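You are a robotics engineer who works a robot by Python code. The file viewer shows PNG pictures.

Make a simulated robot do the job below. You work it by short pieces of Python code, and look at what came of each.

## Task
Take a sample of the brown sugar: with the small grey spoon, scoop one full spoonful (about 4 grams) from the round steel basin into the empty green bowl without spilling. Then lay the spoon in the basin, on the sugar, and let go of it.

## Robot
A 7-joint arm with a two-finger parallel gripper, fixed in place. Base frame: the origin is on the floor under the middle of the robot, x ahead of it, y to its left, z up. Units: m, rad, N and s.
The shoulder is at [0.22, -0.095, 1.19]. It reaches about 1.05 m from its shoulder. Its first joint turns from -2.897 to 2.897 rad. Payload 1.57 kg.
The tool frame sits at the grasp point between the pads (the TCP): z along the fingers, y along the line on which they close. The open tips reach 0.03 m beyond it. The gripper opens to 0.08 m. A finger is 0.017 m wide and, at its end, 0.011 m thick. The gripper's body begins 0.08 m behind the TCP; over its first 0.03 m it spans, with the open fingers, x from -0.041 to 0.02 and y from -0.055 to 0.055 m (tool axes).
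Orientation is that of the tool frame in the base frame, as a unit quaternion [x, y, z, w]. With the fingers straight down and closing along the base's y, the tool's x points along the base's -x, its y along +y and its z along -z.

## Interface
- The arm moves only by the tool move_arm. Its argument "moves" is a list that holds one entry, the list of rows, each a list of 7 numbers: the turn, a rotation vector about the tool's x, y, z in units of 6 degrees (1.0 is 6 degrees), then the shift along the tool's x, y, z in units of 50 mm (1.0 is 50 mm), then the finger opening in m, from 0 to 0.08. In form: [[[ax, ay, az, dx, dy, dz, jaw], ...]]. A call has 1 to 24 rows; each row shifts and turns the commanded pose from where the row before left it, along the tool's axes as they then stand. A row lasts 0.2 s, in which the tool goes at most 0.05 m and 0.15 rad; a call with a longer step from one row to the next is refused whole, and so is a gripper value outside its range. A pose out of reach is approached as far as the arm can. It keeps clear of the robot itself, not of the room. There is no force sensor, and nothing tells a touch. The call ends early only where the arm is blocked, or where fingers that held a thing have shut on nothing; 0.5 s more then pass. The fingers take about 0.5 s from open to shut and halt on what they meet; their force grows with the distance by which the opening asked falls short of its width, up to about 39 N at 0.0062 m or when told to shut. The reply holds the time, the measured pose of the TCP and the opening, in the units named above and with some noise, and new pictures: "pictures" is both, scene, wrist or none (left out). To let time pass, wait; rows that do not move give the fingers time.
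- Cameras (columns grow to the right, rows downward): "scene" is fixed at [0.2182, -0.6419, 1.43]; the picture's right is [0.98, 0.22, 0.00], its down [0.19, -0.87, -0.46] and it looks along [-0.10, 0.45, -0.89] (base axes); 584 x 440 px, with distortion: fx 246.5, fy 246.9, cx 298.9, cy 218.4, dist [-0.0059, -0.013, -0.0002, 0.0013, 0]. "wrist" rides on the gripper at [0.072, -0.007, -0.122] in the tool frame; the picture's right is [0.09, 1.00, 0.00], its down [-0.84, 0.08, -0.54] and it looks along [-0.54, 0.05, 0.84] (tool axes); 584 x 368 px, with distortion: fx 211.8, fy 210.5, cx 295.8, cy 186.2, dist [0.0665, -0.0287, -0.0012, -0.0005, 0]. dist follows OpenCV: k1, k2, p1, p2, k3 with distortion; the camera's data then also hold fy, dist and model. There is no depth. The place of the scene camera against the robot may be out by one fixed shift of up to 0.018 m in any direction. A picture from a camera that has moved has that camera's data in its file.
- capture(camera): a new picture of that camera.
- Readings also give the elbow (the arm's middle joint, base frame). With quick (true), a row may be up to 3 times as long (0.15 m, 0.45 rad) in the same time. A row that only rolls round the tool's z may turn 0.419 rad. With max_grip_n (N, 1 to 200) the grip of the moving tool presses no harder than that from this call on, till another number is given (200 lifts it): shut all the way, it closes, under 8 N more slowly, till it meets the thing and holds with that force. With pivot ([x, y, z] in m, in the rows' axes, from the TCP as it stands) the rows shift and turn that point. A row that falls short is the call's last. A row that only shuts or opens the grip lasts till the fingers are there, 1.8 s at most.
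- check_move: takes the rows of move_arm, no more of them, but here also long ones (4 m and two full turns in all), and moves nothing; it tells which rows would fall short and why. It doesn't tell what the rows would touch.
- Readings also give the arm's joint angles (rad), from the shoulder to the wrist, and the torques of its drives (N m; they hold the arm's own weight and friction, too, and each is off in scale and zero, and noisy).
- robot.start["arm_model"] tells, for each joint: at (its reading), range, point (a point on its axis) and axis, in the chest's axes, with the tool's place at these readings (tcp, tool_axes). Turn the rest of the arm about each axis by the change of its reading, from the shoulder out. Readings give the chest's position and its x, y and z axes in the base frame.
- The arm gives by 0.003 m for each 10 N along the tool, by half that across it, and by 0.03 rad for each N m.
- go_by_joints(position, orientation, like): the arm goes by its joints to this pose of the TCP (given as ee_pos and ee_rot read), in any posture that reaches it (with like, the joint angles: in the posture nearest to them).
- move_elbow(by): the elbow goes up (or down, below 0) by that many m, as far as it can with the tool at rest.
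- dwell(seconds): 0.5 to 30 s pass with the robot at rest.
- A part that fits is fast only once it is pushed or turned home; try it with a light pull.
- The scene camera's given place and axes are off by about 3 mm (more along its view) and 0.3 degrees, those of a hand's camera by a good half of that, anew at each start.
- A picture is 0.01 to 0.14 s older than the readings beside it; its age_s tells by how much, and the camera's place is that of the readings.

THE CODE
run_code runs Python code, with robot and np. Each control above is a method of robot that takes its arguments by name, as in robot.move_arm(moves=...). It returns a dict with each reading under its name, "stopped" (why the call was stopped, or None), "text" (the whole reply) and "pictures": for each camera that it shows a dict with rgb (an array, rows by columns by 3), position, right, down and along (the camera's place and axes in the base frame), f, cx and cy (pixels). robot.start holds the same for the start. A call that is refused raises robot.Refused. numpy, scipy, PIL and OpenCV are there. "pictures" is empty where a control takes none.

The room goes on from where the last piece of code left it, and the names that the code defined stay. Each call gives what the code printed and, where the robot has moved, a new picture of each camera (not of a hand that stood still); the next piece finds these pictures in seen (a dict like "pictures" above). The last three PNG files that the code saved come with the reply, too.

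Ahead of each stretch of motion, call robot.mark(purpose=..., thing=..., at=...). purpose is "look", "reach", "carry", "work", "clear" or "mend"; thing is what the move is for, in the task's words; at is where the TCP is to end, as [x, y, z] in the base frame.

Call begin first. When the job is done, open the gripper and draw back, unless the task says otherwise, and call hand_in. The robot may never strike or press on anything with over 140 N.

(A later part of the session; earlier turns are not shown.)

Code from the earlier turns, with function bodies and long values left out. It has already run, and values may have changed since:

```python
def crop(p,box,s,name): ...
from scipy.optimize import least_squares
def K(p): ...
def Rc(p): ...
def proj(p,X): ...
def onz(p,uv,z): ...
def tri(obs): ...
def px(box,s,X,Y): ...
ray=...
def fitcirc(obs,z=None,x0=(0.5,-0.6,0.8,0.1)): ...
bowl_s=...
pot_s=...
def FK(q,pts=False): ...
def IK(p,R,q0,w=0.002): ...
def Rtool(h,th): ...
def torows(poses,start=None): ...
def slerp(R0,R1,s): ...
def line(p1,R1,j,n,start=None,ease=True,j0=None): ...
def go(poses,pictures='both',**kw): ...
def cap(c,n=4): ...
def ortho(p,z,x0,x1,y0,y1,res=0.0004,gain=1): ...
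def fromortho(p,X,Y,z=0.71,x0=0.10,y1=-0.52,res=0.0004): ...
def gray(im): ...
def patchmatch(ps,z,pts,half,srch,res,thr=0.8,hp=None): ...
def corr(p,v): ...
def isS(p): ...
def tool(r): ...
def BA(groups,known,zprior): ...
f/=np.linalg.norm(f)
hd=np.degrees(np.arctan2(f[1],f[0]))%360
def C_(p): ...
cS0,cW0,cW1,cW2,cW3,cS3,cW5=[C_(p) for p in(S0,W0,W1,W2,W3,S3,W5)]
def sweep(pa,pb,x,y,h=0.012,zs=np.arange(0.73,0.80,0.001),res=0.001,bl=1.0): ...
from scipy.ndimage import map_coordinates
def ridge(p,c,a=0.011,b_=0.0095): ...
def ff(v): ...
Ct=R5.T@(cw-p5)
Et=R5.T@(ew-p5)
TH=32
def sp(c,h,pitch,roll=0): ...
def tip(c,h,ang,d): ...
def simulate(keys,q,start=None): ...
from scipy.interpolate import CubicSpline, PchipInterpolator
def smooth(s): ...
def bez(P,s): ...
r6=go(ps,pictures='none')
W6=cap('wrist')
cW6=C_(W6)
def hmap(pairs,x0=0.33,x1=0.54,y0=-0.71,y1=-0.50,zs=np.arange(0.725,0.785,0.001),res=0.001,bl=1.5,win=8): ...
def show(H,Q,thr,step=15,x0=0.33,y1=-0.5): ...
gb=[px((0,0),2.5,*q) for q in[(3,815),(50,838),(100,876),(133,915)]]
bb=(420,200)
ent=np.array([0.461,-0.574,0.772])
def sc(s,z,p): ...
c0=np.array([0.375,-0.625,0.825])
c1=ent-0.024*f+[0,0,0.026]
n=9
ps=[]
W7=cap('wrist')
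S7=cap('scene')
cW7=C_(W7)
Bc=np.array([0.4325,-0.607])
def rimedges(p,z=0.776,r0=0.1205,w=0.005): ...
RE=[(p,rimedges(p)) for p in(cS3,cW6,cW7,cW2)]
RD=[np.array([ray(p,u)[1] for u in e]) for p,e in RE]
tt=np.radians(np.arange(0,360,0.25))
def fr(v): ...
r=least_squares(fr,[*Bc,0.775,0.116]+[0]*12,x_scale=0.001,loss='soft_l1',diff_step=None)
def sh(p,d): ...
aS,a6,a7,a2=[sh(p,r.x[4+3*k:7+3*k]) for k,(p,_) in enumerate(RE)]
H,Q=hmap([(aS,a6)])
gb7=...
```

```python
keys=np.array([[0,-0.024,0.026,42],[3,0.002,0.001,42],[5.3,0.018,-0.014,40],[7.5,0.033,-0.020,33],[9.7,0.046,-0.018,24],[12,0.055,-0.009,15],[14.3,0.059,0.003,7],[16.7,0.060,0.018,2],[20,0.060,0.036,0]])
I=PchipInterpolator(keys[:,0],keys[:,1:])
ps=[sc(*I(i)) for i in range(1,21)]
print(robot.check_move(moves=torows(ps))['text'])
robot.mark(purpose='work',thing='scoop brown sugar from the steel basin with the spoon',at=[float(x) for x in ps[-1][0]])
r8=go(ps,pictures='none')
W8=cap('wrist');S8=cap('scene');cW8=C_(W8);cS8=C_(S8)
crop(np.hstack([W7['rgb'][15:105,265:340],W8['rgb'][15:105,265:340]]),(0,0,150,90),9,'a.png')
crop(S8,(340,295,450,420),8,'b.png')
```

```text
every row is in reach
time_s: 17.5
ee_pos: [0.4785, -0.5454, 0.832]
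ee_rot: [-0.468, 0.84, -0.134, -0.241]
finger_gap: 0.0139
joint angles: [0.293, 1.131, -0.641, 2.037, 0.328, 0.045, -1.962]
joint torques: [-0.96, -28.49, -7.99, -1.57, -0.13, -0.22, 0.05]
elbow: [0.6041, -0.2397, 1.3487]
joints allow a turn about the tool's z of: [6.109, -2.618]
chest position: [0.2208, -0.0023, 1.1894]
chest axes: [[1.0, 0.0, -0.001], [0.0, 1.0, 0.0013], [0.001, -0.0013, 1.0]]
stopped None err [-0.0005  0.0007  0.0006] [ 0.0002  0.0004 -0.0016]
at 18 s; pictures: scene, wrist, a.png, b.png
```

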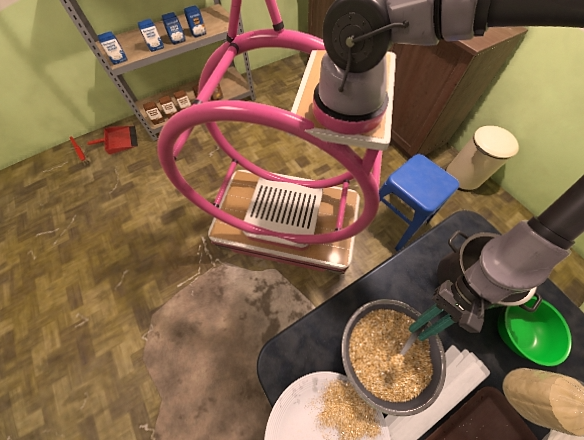

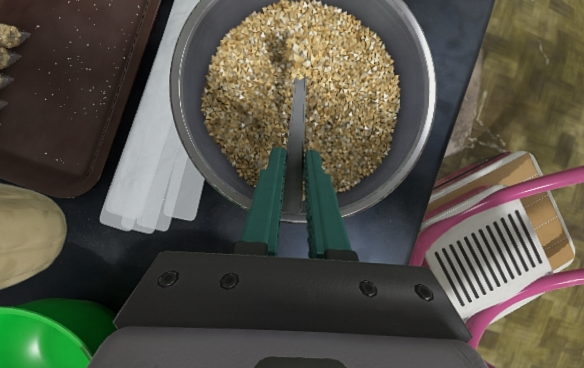

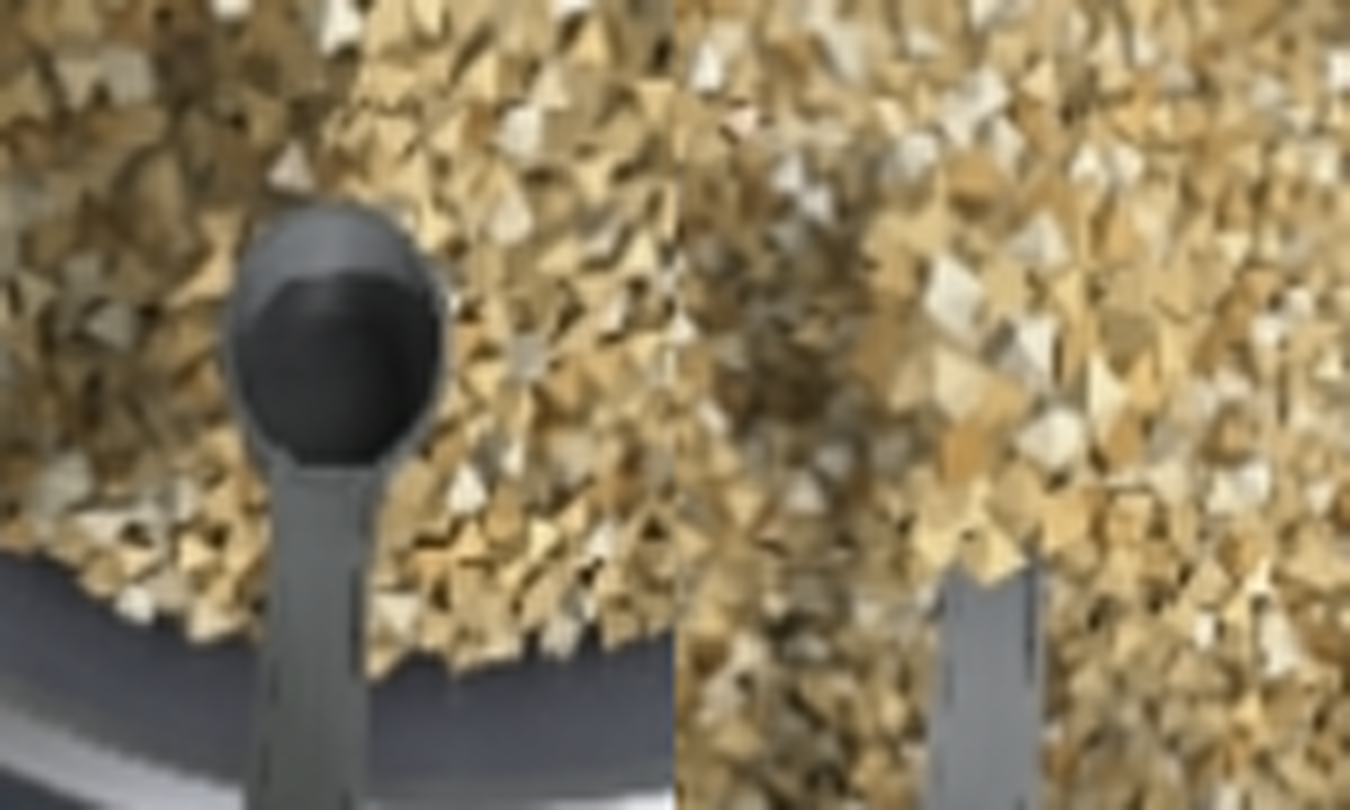

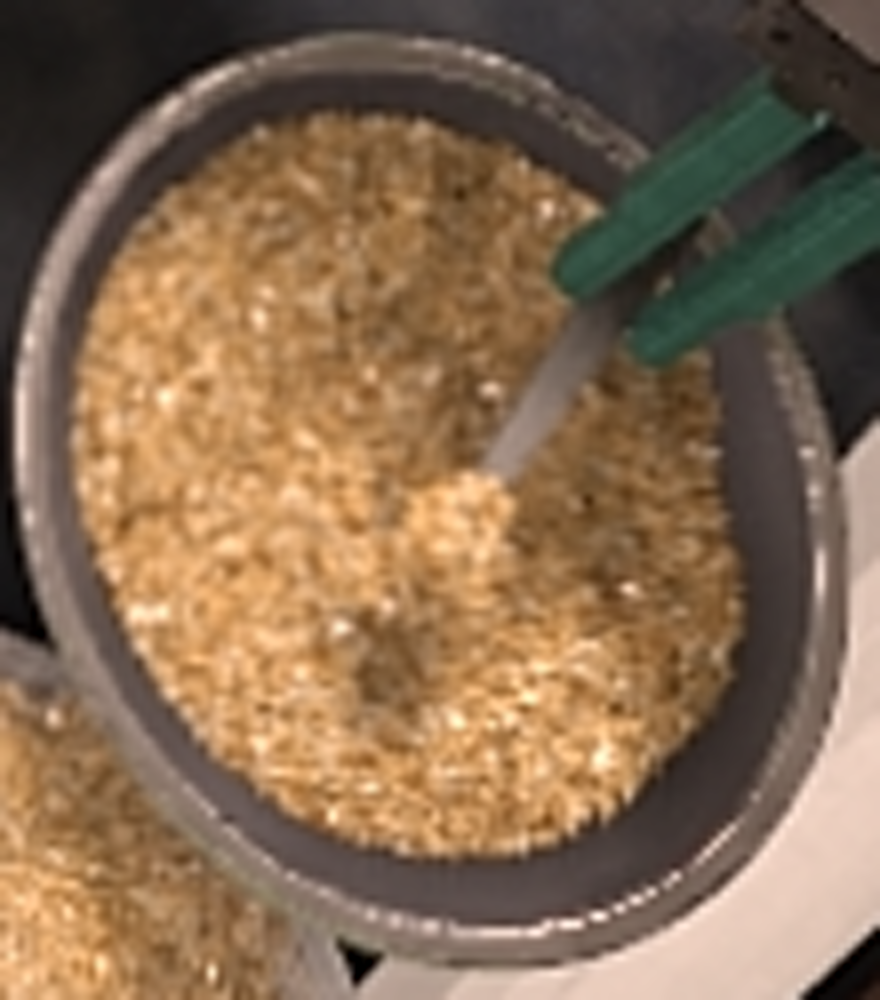

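```python
crop(np.clip(np.hstack([W6['rgb'][20:225,265:335],W7['rgb'][20:225,265:335],W8['rgb'][20:225,265:335]])*1.8,0,255),(0,0,210,205),5,'a.png')
def boxpts(x,y,z,n=5): return np.array([[a,b_,c] for a in np.linspace(*x,n) for b_ in np.linspace(*y,n) for c in np.linspace(*z,n)])
ut=np.array([np.sin(np.radians(TH)),0,-np.cos(np.radians(TH))])
HP=np.vstack([boxpts((-.009,.009),(-.025,.025),(-.08,.03)),boxpts((-.055,.022),(-.055,.055),(-.12,-.08)),boxpts((.05,.092),(-.027,.013),(-.15,-.11)),
   np.array([[.055*np.cos(t),.055*np.sin(t),z] for t in np.arange(0,6.28,.4) for z in np.arange(-.28,-.12,.02)]),
   np.array([Et+(Ct-Et)*s-0.004*ut+[0,y,0] for s in np.linspace(0,1.1,12) for y in(-.011,.011)]),[Ct-0.013*ut]])
OBS={'pot':(0.646,-0.373,0.091,0.858),'ph1':(0.718,-0.452,0.016,0.85),'ph2':(0.745,-0.422,0.016,0.85),'ph3':(0.735,-0.44,0.014,0.85),'bag':(0.768,-0.632,0.056,0.87),'basin':(0.432,-0.607,0.121,0.783)}
GB=np.array([0.774,-0.4835])
def clear(p,R):
    X=p+HP@R.T;o={}
    for k,(x,y,r_,z) in OBS.items():
        a=np.hypot(X[:,0]-x,X[:,1]-y)-r_;b_=X[:,2]-z
        o[k]=np.where((a<0)&(b_<0),np.maximum(a,b_),np.hypot(np.maximum(a,0),np.maximum(b_,0))).min()
    o['bowl']=np.hypot(np.hypot(*(X[:,:2]-GB).T)-0.08,np.maximum(X[:,2]-0.79,0)).min();return o
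def report(ps,q,every=4):
    m={}
    for i,(p_,R_,_) in enumerate(ps):
        q2,e=IK(p_,R_,q);dq=np.abs(q2-q).max();q=q2
        for k,v_ in clear(p_,R_).items():
            if v_<m.get(k,(9,))[0]: m[k]=(round(float(v_),3),i)
        if i%every==every-1 or i==len(ps)-1: print(i,q.round(2),round(dq,2),round(e,4),'el',FK(q,True)[2][3].round(2))
    print(m);return q
cA=ent+0.06*f+[0,0,0.036];cB=np.array([0.785,-0.497,0.875])
def carry(n=24):
    out=[]
    for i in range(1,n+1):
        s=smooth(i/n);out.append(sp(bez([cA,cA+[0,0,0.11],[0.50,-0.60,0.90],[0.68,-0.54,0.90],cB+[0,0,0.015]],s),hd,0))
    return out
pc_=carry();qB=report(pc_,np.array(r8['joint angles']))
def dump(h1,d1,n=24,T=120):
    out=[]
    for i in range(1,n+1):
        s=i/n;a=T*s;w=smooth(min(1,s*1.8))
        out.append(tip([0.785,-0.497,np.interp(a,[0,40,80,120],[0.815,0.79,0.79,0.805])],hd+(h1-hd)*w,a,hd+(d1-hd)*w))
    return out
for h1,d1 in((208,208),(220,208),(232,208),(195,208)):
    print(h1,d1);report(dump(h1,d1),qB,6)
```

```text
3 [ 0.27  1.08 -0.67  2.05  0.3   0.09 -1.98] 0.02 0.0 el [ 0.6  -0.23  1.37]
7 [ 0.17  1.02 -0.75  2.05  0.26  0.23 -2.  ] 0.04 0.0 el [ 0.59 -0.19  1.39]
11 [ 0.02  1.05 -0.82  1.92  0.22  0.46 -1.96] 0.07 0.0 el [ 0.61 -0.13  1.38]
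15 [-0.1   1.15 -0.85  1.65  0.14  0.77 -1.88] 0.08 0.0 el [ 0.63 -0.09  1.34]
19 [-0.12  1.26 -0.86  1.35  0.07  1.03 -1.84] 0.06 0.0 el [ 0.64 -0.08  1.3 ]
23 [-0.11  1.3  -0.86  1.23  0.04  1.14 -1.82] 0.01 0.0 el [ 0.65 -0.08  1.28]
{'pot': (0.033, 16), 'ph1': (0.039, 17), 'ph2': (0.037, 18), 'ph3': (0.038, 17), 'bag': (0.052, 18), 'basin': (0.014, 0), 'bowl': (0.092, 17)}
208 208
5 [ 0.22  1.22 -0.56  1.23  0.38  1.03 -1.96] 0.06 0.0 el [ 0.63 -0.21  1.31]
11 [ 0.58  1.08 -0.24  1.43  0.85  0.89 -2.27] 0.09 0.0 el [ 0.55 -0.32  1.36]
17 [ 0.99  1.16  0.08  1.51  1.05  1.12 -2.86] 0.08 0.0 el [ 0.45 -0.44  1.33]
23 [ 1.42  1.52  0.58  1.34  0.68  1.31 -3.  ] 0.08 0.0 el [ 0.31 -0.52  1.18]
{'pot': (0.053, 21), 'ph1': (0.034, 23), 'ph2': (0.04, 0), 'ph3': (0.039, 19), 'bag': (0.025, 20), 'basin': (0.033, 23), 'bowl': (0.022, 0)}
220 208
5 [ 0.21  1.18 -0.53  1.31  0.4   0.91 -2.01] 0.07 0.0 el [ 0.62 -0.2   1.32]
11 [ 0.67  1.01 -0.06  1.59  0.98  0.59 -2.5 ] 0.13 0.0 el [ 0.52 -0.34  1.39]
17 [ 1.32  1.22  0.57  1.66  1.03  0.61 -3.  ] 0.13 0.0 el [ 0.34 -0.5   1.31]
23 [ 1.67  1.69  0.92  1.5   0.52  0.89 -3.  ] 0.08 0.0 el [ 0.21 -0.52  1.11]
{'pot': (0.028, 21), 'ph1': (0.019, 23), 'ph2': (0.031, 16), 'ph3': (0.024, 20), 'bag': (0.048, 21), 'basin': (0.029, 23), 'bowl': (0.022, 0)}
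232 208
5 [ 0.21  1.14 -0.49  1.39  0.43  0.79 -2.07] 0.07 0.0 el [ 0.62 -0.2   1.34]
11 [ 0.98  1.03  0.4   1.73  0.97  0.14 -2.64] 0.24 0.0 el [ 0.45 -0.41  1.38]
17 [ 1.62  1.49  0.99  1.78  0.73  0.12 -2.94] 0.07 0.0 el [ 0.23 -0.53  1.2 ]
23 [ 1.84  1.91  1.13  1.62  0.31  0.6  -3.  ] 0.09 0.0 el [ 0.15 -0.5   1.03]
{'pot': (0.003, 22), 'ph1': (0.005, 22), 'ph2': (0.016, 16), 'ph3': (0.009, 20), 'bag': (0.065, 0), 'basin': (0.028, 23), 'bowl': (0.022, 0)}
195 208
5 [ 0.23  1.26 -0.59  1.13  0.35  1.16 -1.9 ] 0.06 0.0 el [ 0.63 -0.22  1.29]
11 [ 0.57  1.18 -0.34  1.24  0.73  1.17 -2.08] 0.07 0.0 el [ 0.56 -0.33  1.32]
17 [ 0.91  1.23 -0.04  1.3   0.89  1.37 -2.59] 0.08 0.0 el [ 0.48 -0.43  1.29]
23 [ 1.16  1.5   0.21  1.12  0.75  1.77 -2.94] 0.08 0.0 el [ 0.4  -0.49  1.18]
{'pot': (0.073, 0), 'ph1': (0.05, 23), 'ph2': (0.041, 0), 'ph3': (0.048, 0), 'bag': (0.001, 20), 'basin': (0.041, 23), 'bowl': (0.022, 0)}
at 18 s; pictures: a.png
```

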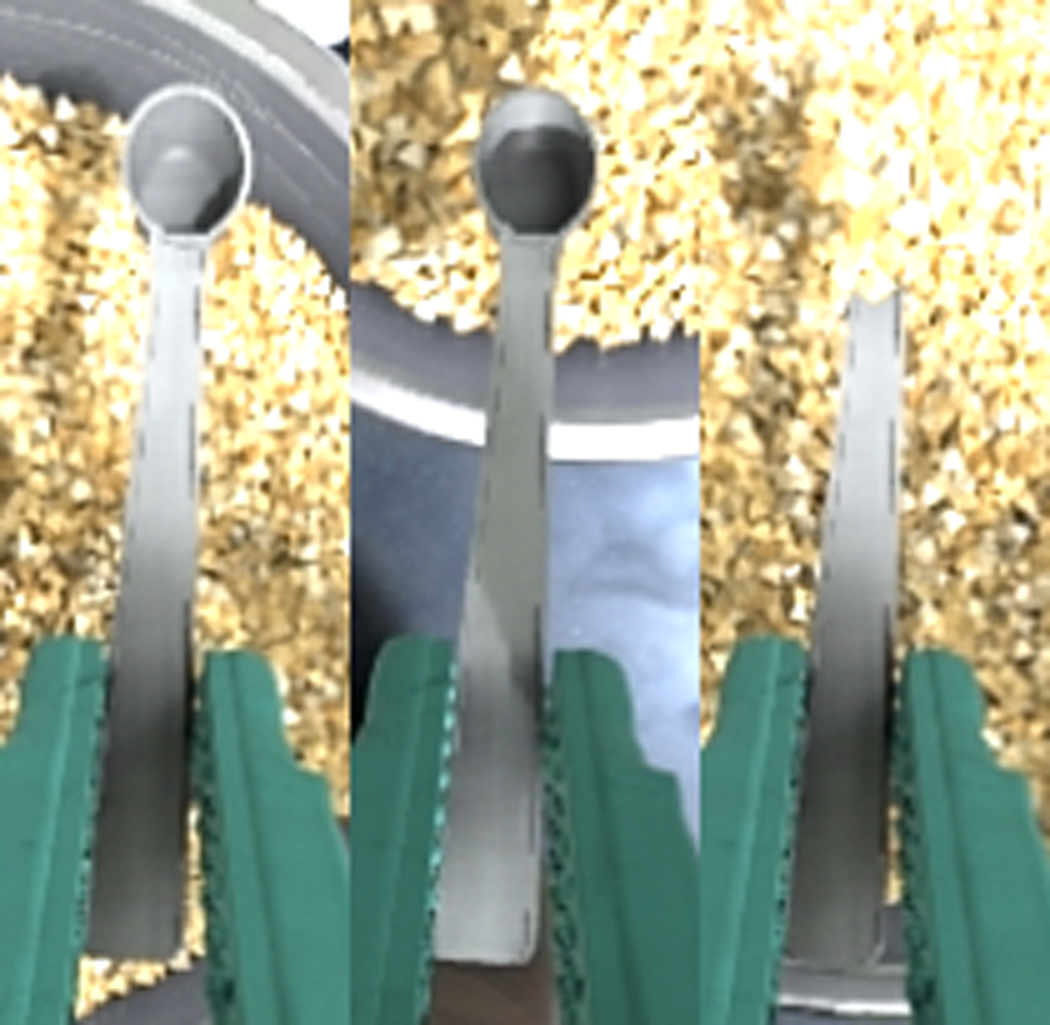

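```python
cB=np.array([0.783,-0.494,0.872]);pc_=carry()
print(robot.check_move(moves=torows(pc_))['text'])
robot.mark(purpose='carry',thing='spoonful of brown sugar to the green bowl',at=[float(x) for x in pc_[-1][0]])
r9=go(pc_,pictures='none')
W9=cap('wrist');S9=cap('scene');cW9=C_(W9);cS9=C_(S9)
crop(W9,(170,0,430,220),5,'a.png')
crop(S9,(330,260,584,440),5,'b.png')
```

```text
every row is in reach
time_s: 22.9
ee_pos: [0.832, -0.4152, 0.9123]
ee_rot: [-0.468, 0.84, -0.134, -0.241]
finger_gap: 0.0139
joint angles: [-0.126, 1.299, -0.867, 1.251, 0.056, 1.122, -1.829]
joint torques: [-0.54, -34.44, -8.53, -4.54, -0.38, -0.12, 0.09]
elbow: [0.6473, -0.0749, 1.2772]
joints allow a turn about the tool's z of: [5.585, -1.745]
chest position: [0.2218, -0.0019, 1.1901]
chest axes: [[1.0, 0.0, -0.0012], [0.0, 1.0, 0.0008], [0.0012, -0.0008, 1.0]]
stopped None err [-0.0005 -0.0002  0.0019] [ 0.0002  0.0004 -0.0016]
at 23 s; pictures: scene, wrist, a.png, b.png
```

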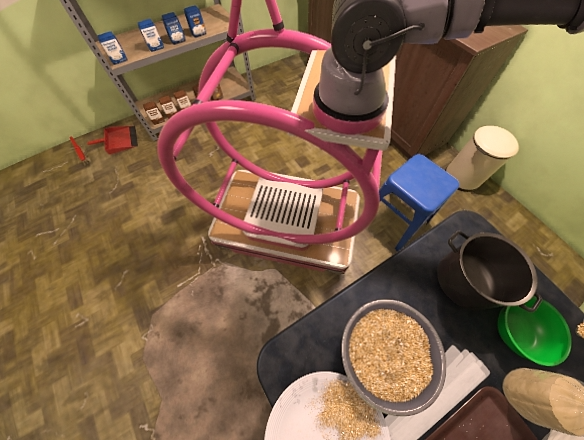

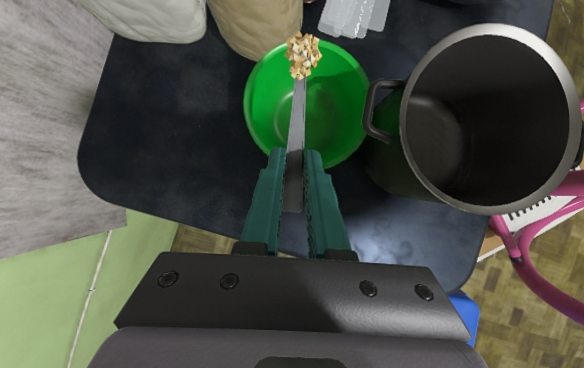

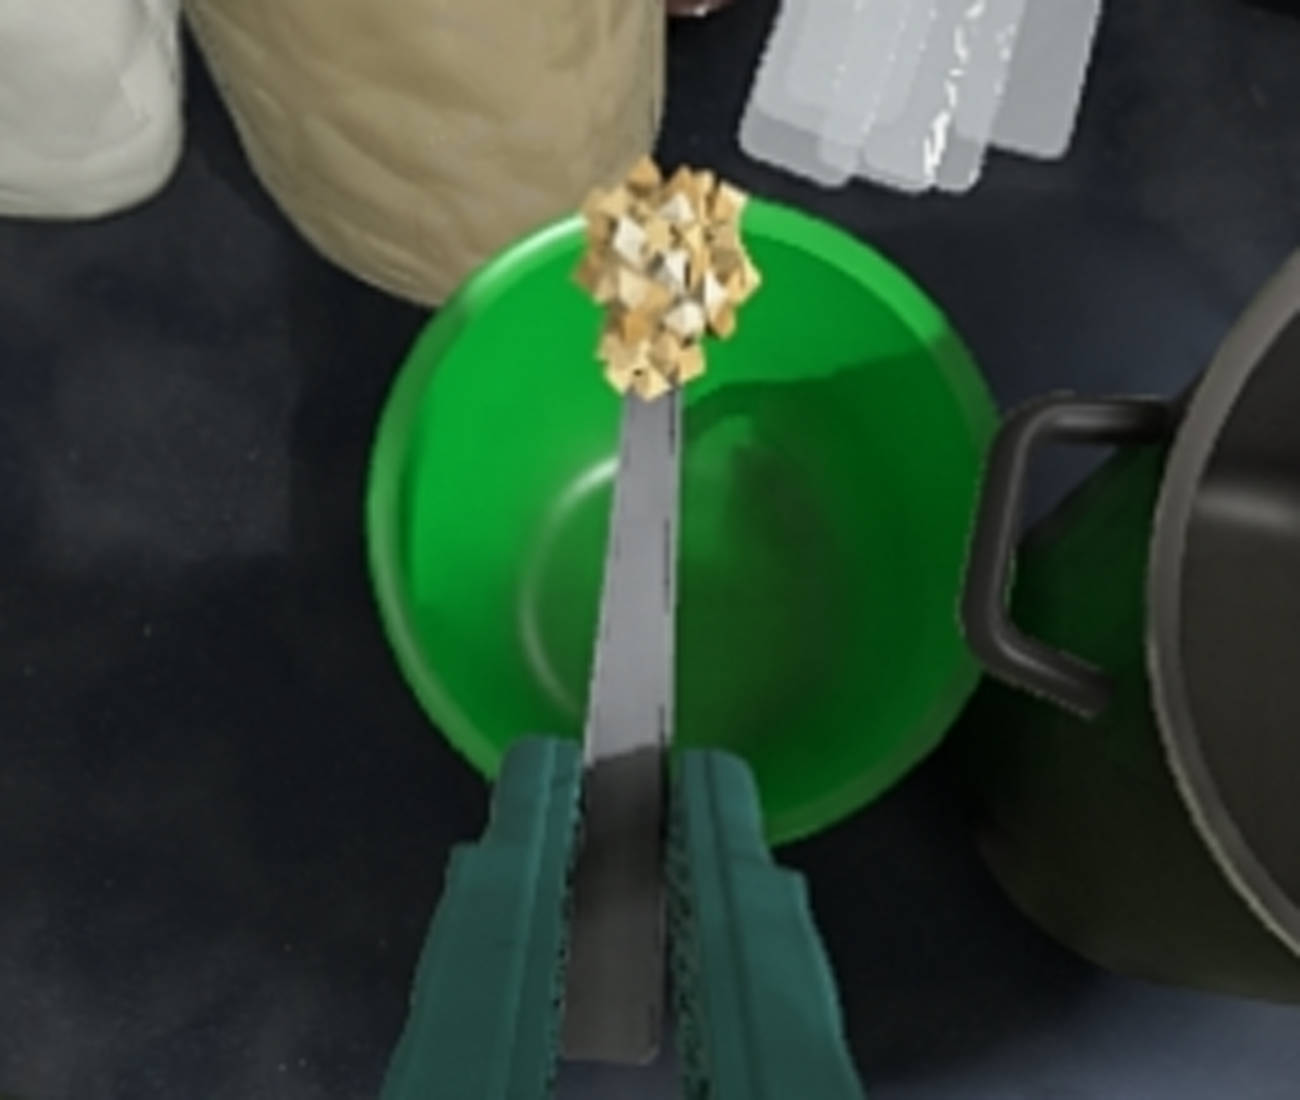

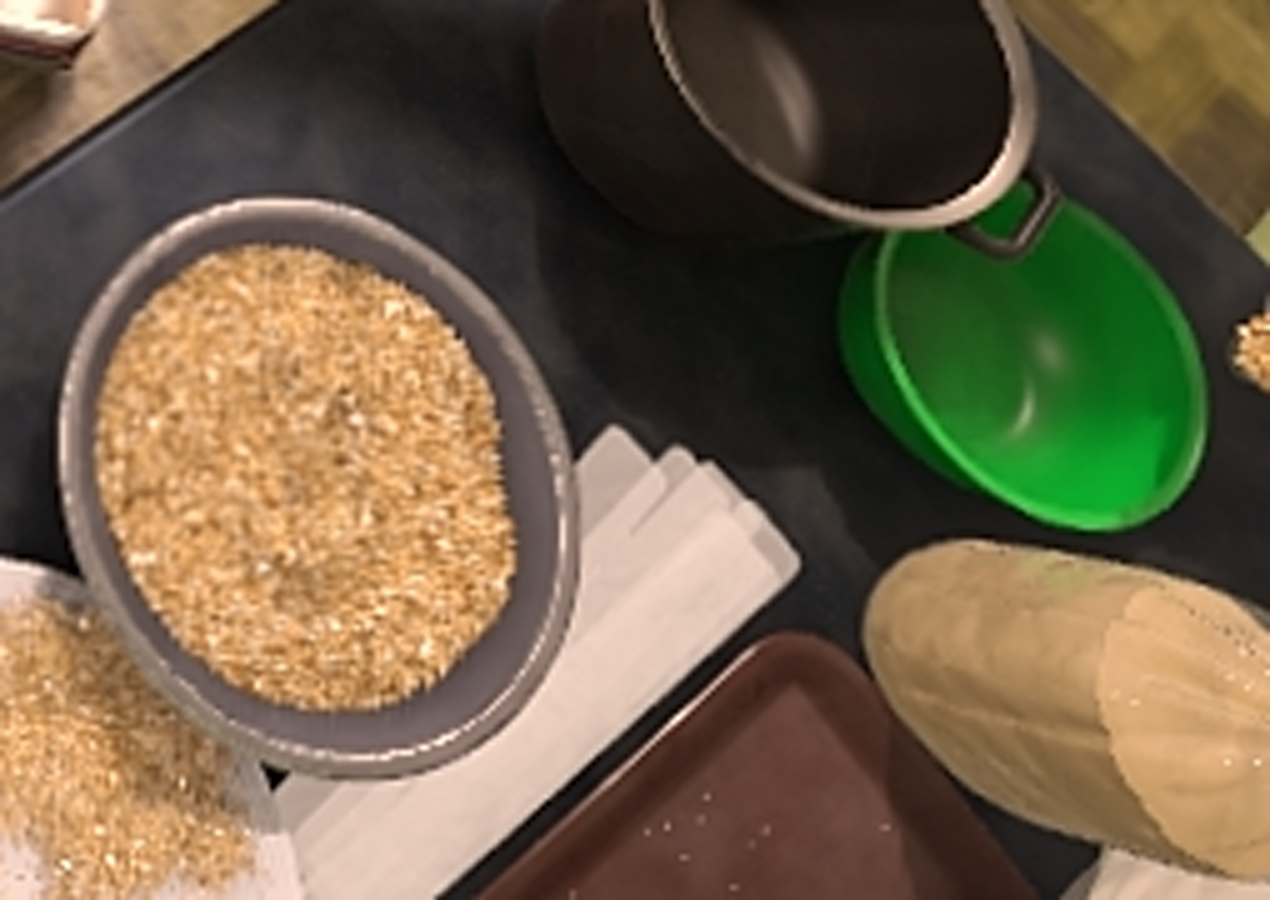

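```python
b9=(170,0)
gb9=[px(b9,5,*q) for q in[(365,510),(400,400),(480,270),(560,218),(800,208),(900,275),(985,390),(940,740),(820,830),(440,720),(385,620)]]
print('bowl',fitcirc([(cS0,u) for u in bowl_s]+[(a7,u) for u in gb7]+[(cW9,u) for u in gb9],x0=(0.78,-0.48,0.78,0.08)),fitcirc([(cW9,u) for u in gb9],0.788,x0=(0.78,-0.48,0.78,0.08)))
print('h',tri([(cS0,px(bb,5,565,552)),(cW9,px(b9,5,1025,422))]),tri([(cS0,px(bb,5,603,495)),(cW9,px(b9,5,988,645))]))
p9,R9=tool(r9);print('cup',p9+R9@Ct)
print('bag',[onz(cW9,px(b9,5,*q),0.725) for q in[(430,303),(300,262),(640,170)]],onz(cW9,px(b9,5,665,20),0.77))
kk=np.array([[0,0.887,0],[3,0.868,0],[7,0.825,5],[11,0.797,29],[15,0.788,58],[19,0.791,88],[22,0.797,106],[24,0.80,112]])
I2=PchipInterpolator(kk[:,0],kk[:,1:])
pd=[]
for i in range(1,25):
    z,a=I2(i);w=smooth(np.clip((i-3)/14,0,1));pd.append(sp([0.783,-0.494,z],hd+(205-hd)*w,a))
print(np.linalg.norm(np.array(torows(pd))[0,:,:3],axis=1)*np.radians(6))
report(pd,np.array(r9['joint angles']));print(robot.check_move(moves=torows(pd))['text'])
```

```text
bowl (array([ 0.7702, -0.4846,  0.7903,  0.0799]), np.float64(0.0041094764159619185)) (array([ 0.7688, -0.486 ,  0.788 ,  0.08  ]), np.float64(0.0018826689300863592))
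h (array([ 0.7183, -0.4595,  0.8468]), [0.0006527584756493605, 0.0006527584756495433]) (array([ 0.743 , -0.4263,  0.8443]), [0.0012209370736809395, 0.0012209370736810249])
cup [ 0.7823 -0.4941  0.8889]
bag [array([ 0.794 , -0.5971,  0.725 ]), array([ 0.8229, -0.6233,  0.725 ]), array([ 0.7198, -0.6045,  0.725 ])] [ 0.7137 -0.6084  0.77  ]
[0.     0.     0.     0.0109 0.0302 0.0458 0.0577 0.0841 0.1214 0.14   0.1378 0.1333 0.1377 0.1382 0.135  0.1346 0.136  0.1325 0.1228 0.1177 0.1104
 0.0861 0.0616 0.0431]
3 [-0.11  1.35 -0.85  1.21  0.08  1.11 -1.8 ] 0.01 0.0 el [ 0.65 -0.08  1.26]
7 [ 0.01  1.38 -0.79  1.1   0.16  1.19 -1.77] 0.04 0.0 el [ 0.65 -0.13  1.24]
11 [ 0.25  1.21 -0.57  1.24  0.51  1.04 -1.91] 0.1 0.0 el [ 0.62 -0.22  1.31]
15 [ 0.62  1.07 -0.22  1.5   1.01  0.89 -2.41] 0.17 0.0 el [ 0.54 -0.34  1.36]
19 [ 1.    1.17  0.07  1.55  1.15  1.19 -2.99] 0.1 0.0 el [ 0.45 -0.44  1.32]
23 [ 1.39  1.41  0.53  1.47  0.85  1.13 -3.  ] 0.05 0.0 el [ 0.32 -0.52  1.23]
{'pot': (0.042, 23), 'ph1': (0.03, 23), 'ph2': (0.04, 3), 'ph3': (0.034, 22), 'bag': (0.032, 20), 'basin': (0.041, 23), 'bowl': (0.032, 8)}
every row is in reach
at 23 s; pictures: scene, wrist
```

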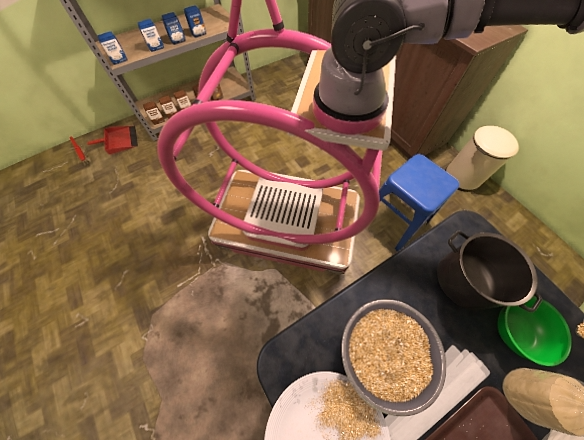

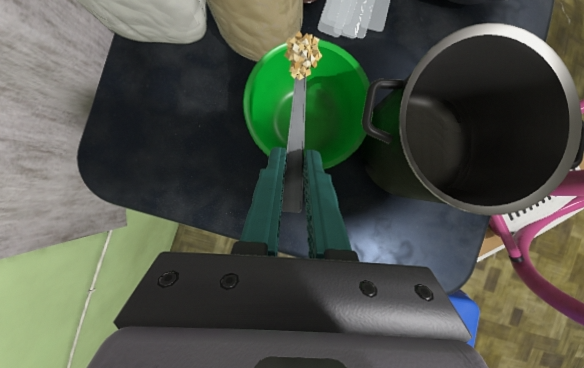

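```python
robot.mark(purpose='work',thing='pour the spoonful of brown sugar into the green bowl',at=[float(x) for x in pd[-1][0]])
r10=go(pd,pictures='none')
W10=cap('wrist');S10=cap('scene');cW10=C_(W10);cS10=C_(S10)
crop(W10,(170,0,430,220),5,'a.png')
crop(S10,(330,260,584,440),5,'b.png')
```

```text
time_s: 28.2
ee_pos: [0.7314, -0.5186, 0.8783]
ee_rot: [-0.166, 0.748, 0.139, 0.628]
finger_gap: 0.0139
joint angles: [1.395, 1.398, 0.534, 1.491, 0.855, 1.131, -3.009]
joint torques: [-1.32, -33.32, 5.8, -2.18, 0.5, 0.72, 0.25]
elbow: [0.3138, -0.5201, 1.2303]
joints allow a turn about the tool's z of: [6.283, -1.222]
chest position: [0.2216, -0.0027, 1.1887]
chest axes: [[1.0, -0.0002, -0.0008], [0.0002, 1.0, 0.002], [0.0008, -0.002, 1.0]]
stopped None err [-0.0006 -0.0001  0.0006] [-0.0003 -0.0006 -0.    ]
at 28 s; pictures: scene, wrist, a.png, b.png
```

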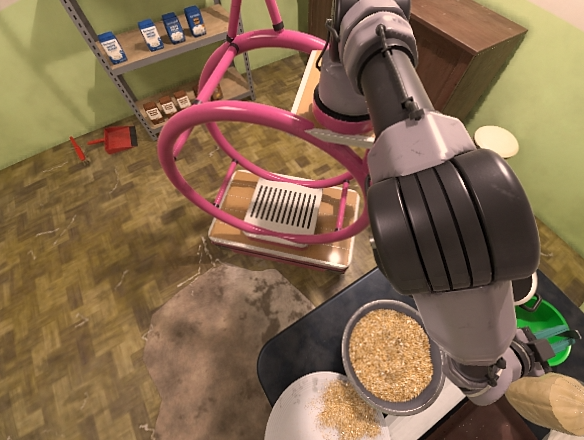

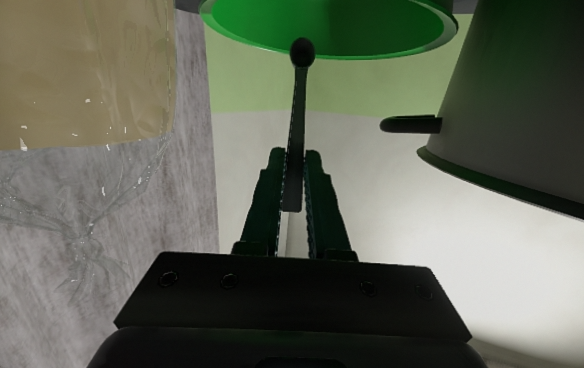

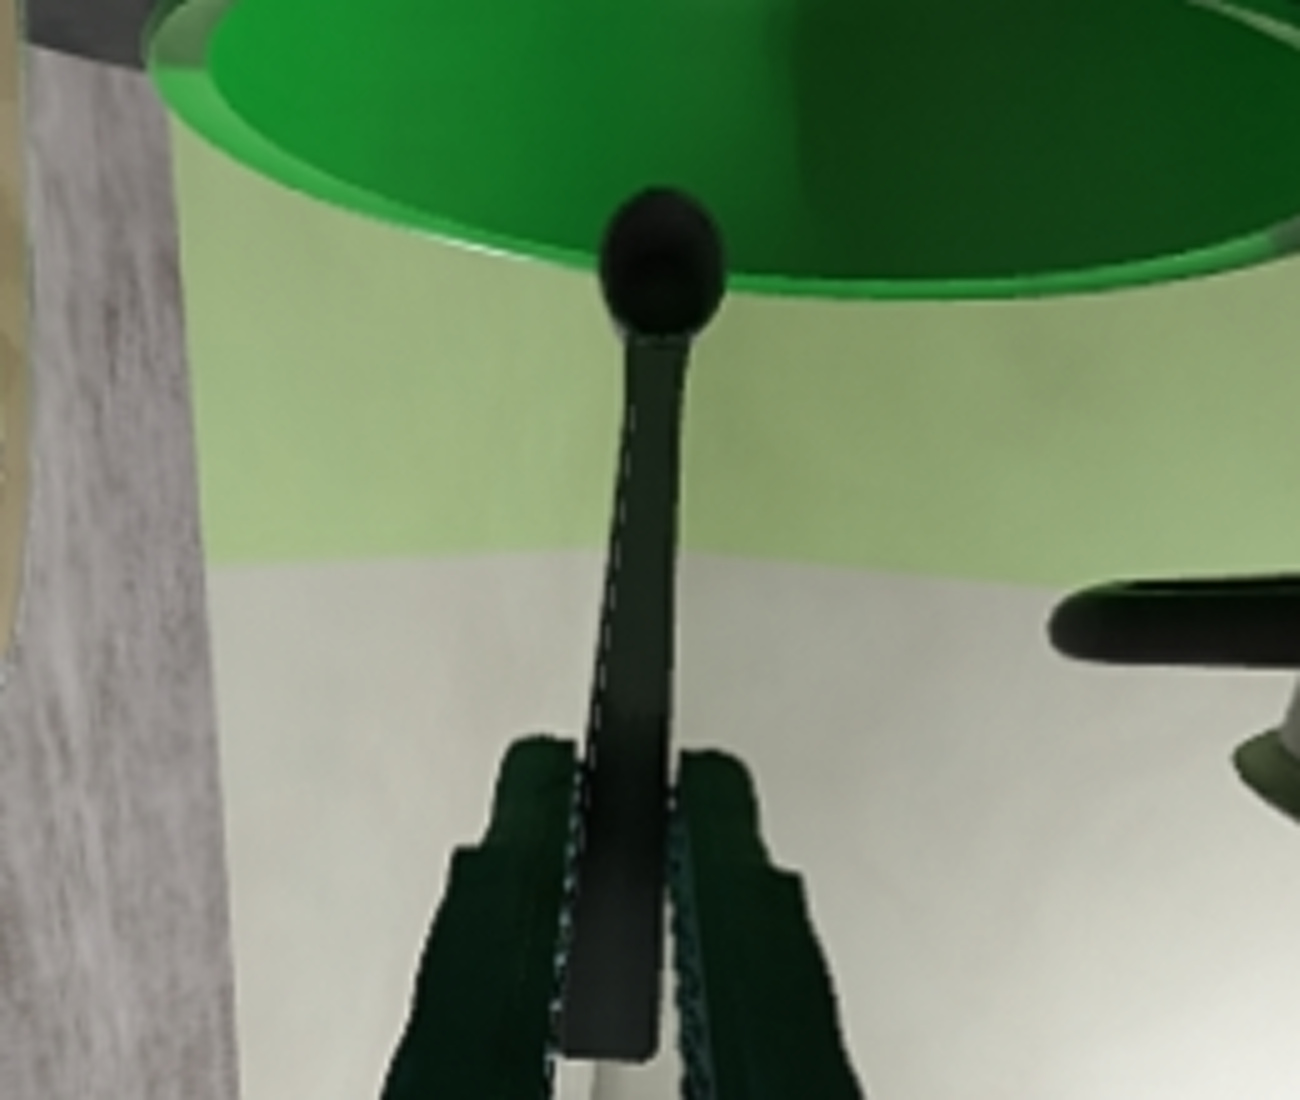

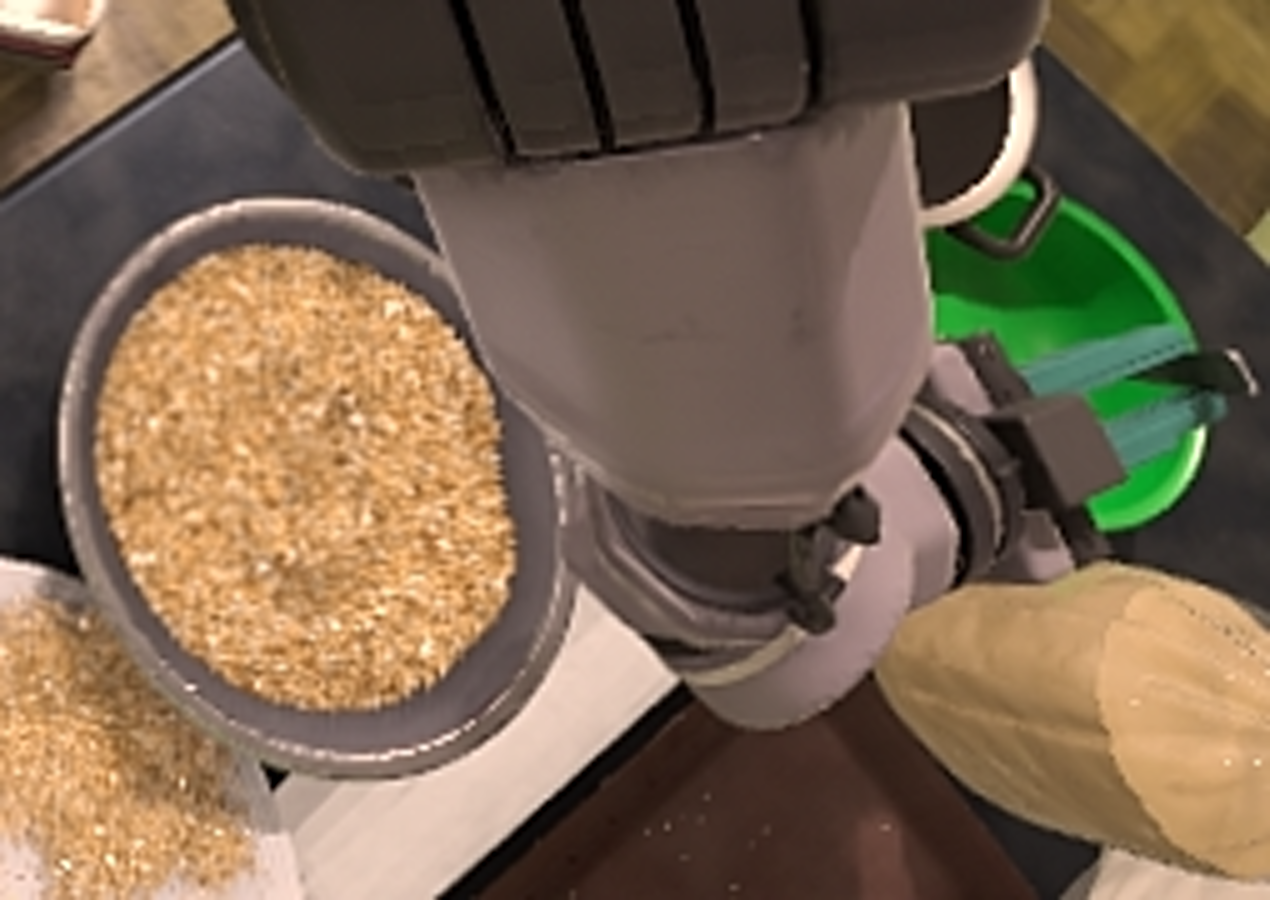

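```python
crop(np.clip(255*(W10['rgb']/255.)**0.5*1.3,0,255),(265,20,340,110),9,'a.png')
print('knot',[ (lambda o,d:o+d*np.hypot(0.768-o[0],-0.632-o[1])/np.hypot(*d[:2]))(*ray(cW10,u)) for u in[(85,245),(60,295)]])
OBS['bag']=(0.766,-0.630,0.057,0.89);OBS['knot']=(0.766,-0.630,0.04,0.98)
Bc=np.array([0.432,-0.6075])
cP=np.r_[Bc,0]+0.058*f+[0,0,0.805];c0=np.array([0.783,-0.494,0.80])
n=22;pb=[]
for i in range(1,n+1):
    s=0.4*i/n+0.6*smooth(i/n)
    pb.append(sp(bez([c0,[0.775,-0.50,0.86],[0.66,-0.55,0.85],cP+[0.03,0.015,0.04],cP],s),205+(hd-205)*smooth(np.clip((s-0.2)/0.8,0,1)),112*(1-s)+2*s))
print(np.linalg.norm(np.array(torows(pb))[0,:,:3],axis=1).max()*np.radians(6),np.linalg.norm(np.array(torows(pb))[0,:,3:6],axis=1).max())
report(pb,np.array(r10['joint angles']));print(robot.check_move(moves=torows(pb))['text'])
```

```text
knot [array([ 0.7651, -0.6398,  0.926 ]), array([ 0.7579, -0.6555,  0.954 ])]
0.12918157887984547 0.5854955420905833
3 [ 1.3   1.2   0.45  1.58  0.92  0.96 -2.84] 0.06 0.0 el [ 0.35 -0.49  1.31]
7 [ 1.11  0.97  0.21  1.64  0.77  0.86 -2.52] 0.09 0.0 el [ 0.4  -0.43  1.4 ]
11 [ 0.9   0.87 -0.09  1.67  0.39  0.84 -2.35] 0.08 0.0 el [ 0.44 -0.38  1.44]
15 [ 0.72  0.87 -0.32  1.86  0.23  0.5  -2.3 ] 0.11 0.0 el [ 0.48 -0.34  1.44]
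19 [ 0.52  1.02 -0.53  2.    0.29  0.11 -2.15] 0.07 0.0 el [ 0.55 -0.31  1.39]
21 [ 0.44  1.11 -0.59  2.01  0.35  0.02 -2.09] 0.04 0.0 el [ 0.58 -0.29  1.35]
{'pot': (0.045, 0), 'ph1': (0.034, 0), 'ph2': (0.05, 0), 'ph3': (0.037, 0), 'bag': (0.03, 0), 'basin': (0.009, 21), 'knot': (0.03, 2), 'bowl': (0.04, 7)}
every row is in reach
at 28 s; pictures: scene, wrist, a.png
```

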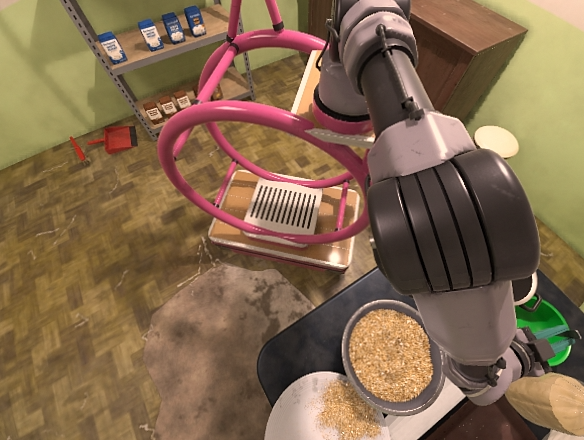

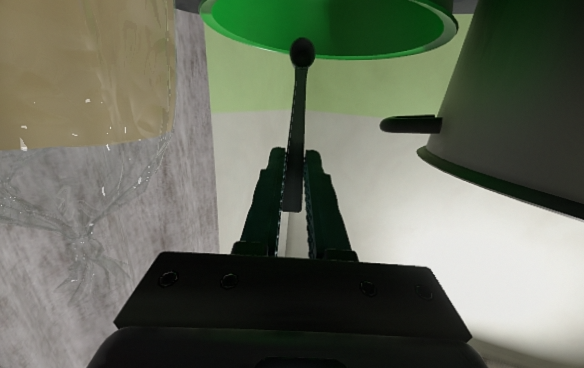

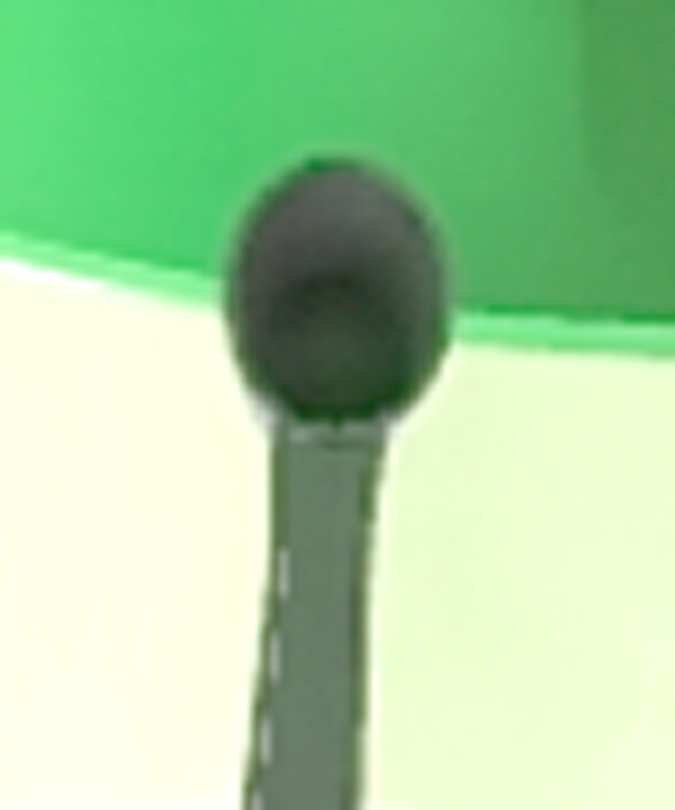

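```python
robot.mark(purpose='carry',thing='small grey spoon back to the steel basin',at=[float(x) for x in pb[-1][0]+[0,0,-0.03]])
r11=go(pb,pictures='none')
W11=cap('wrist');S11=cap('scene');cW11=C_(W11);cS11=C_(S11)
crop(S11,(330,260,584,440),5,'b.png');crop(S11,(490,290,580,375),11,'c.png')
crop(W11,(0,0,584,368),2.5,'a.png')
```

```text
time_s: 33.1
ee_pos: [0.4499, -0.5781, 0.8315]
ee_rot: [-0.471, 0.843, -0.126, -0.227]
finger_gap: 0.0139
joint angles: [0.438, 1.1, -0.595, 2.012, 0.18, 0.021, -1.916]
joint torques: [-0.13, -28.27, -7.11, -2.17, -0.06, 0.04, 0.09]
elbow: [0.5752, -0.2865, 1.359]
joints allow a turn about the tool's z of: [6.283, -2.618]
chest position: [0.2212, -0.0023, 1.1894]
chest axes: [[1.0, -0.0001, -0.001], [0.0001, 1.0, 0.0014], [0.001, -0.0014, 1.0]]
stopped None err [-0.0007  0.0005 -0.0001] [-0.0007  0.0021  0.0006]
at 33 s; pictures: scene, wrist, b.png, c.png, a.png
```

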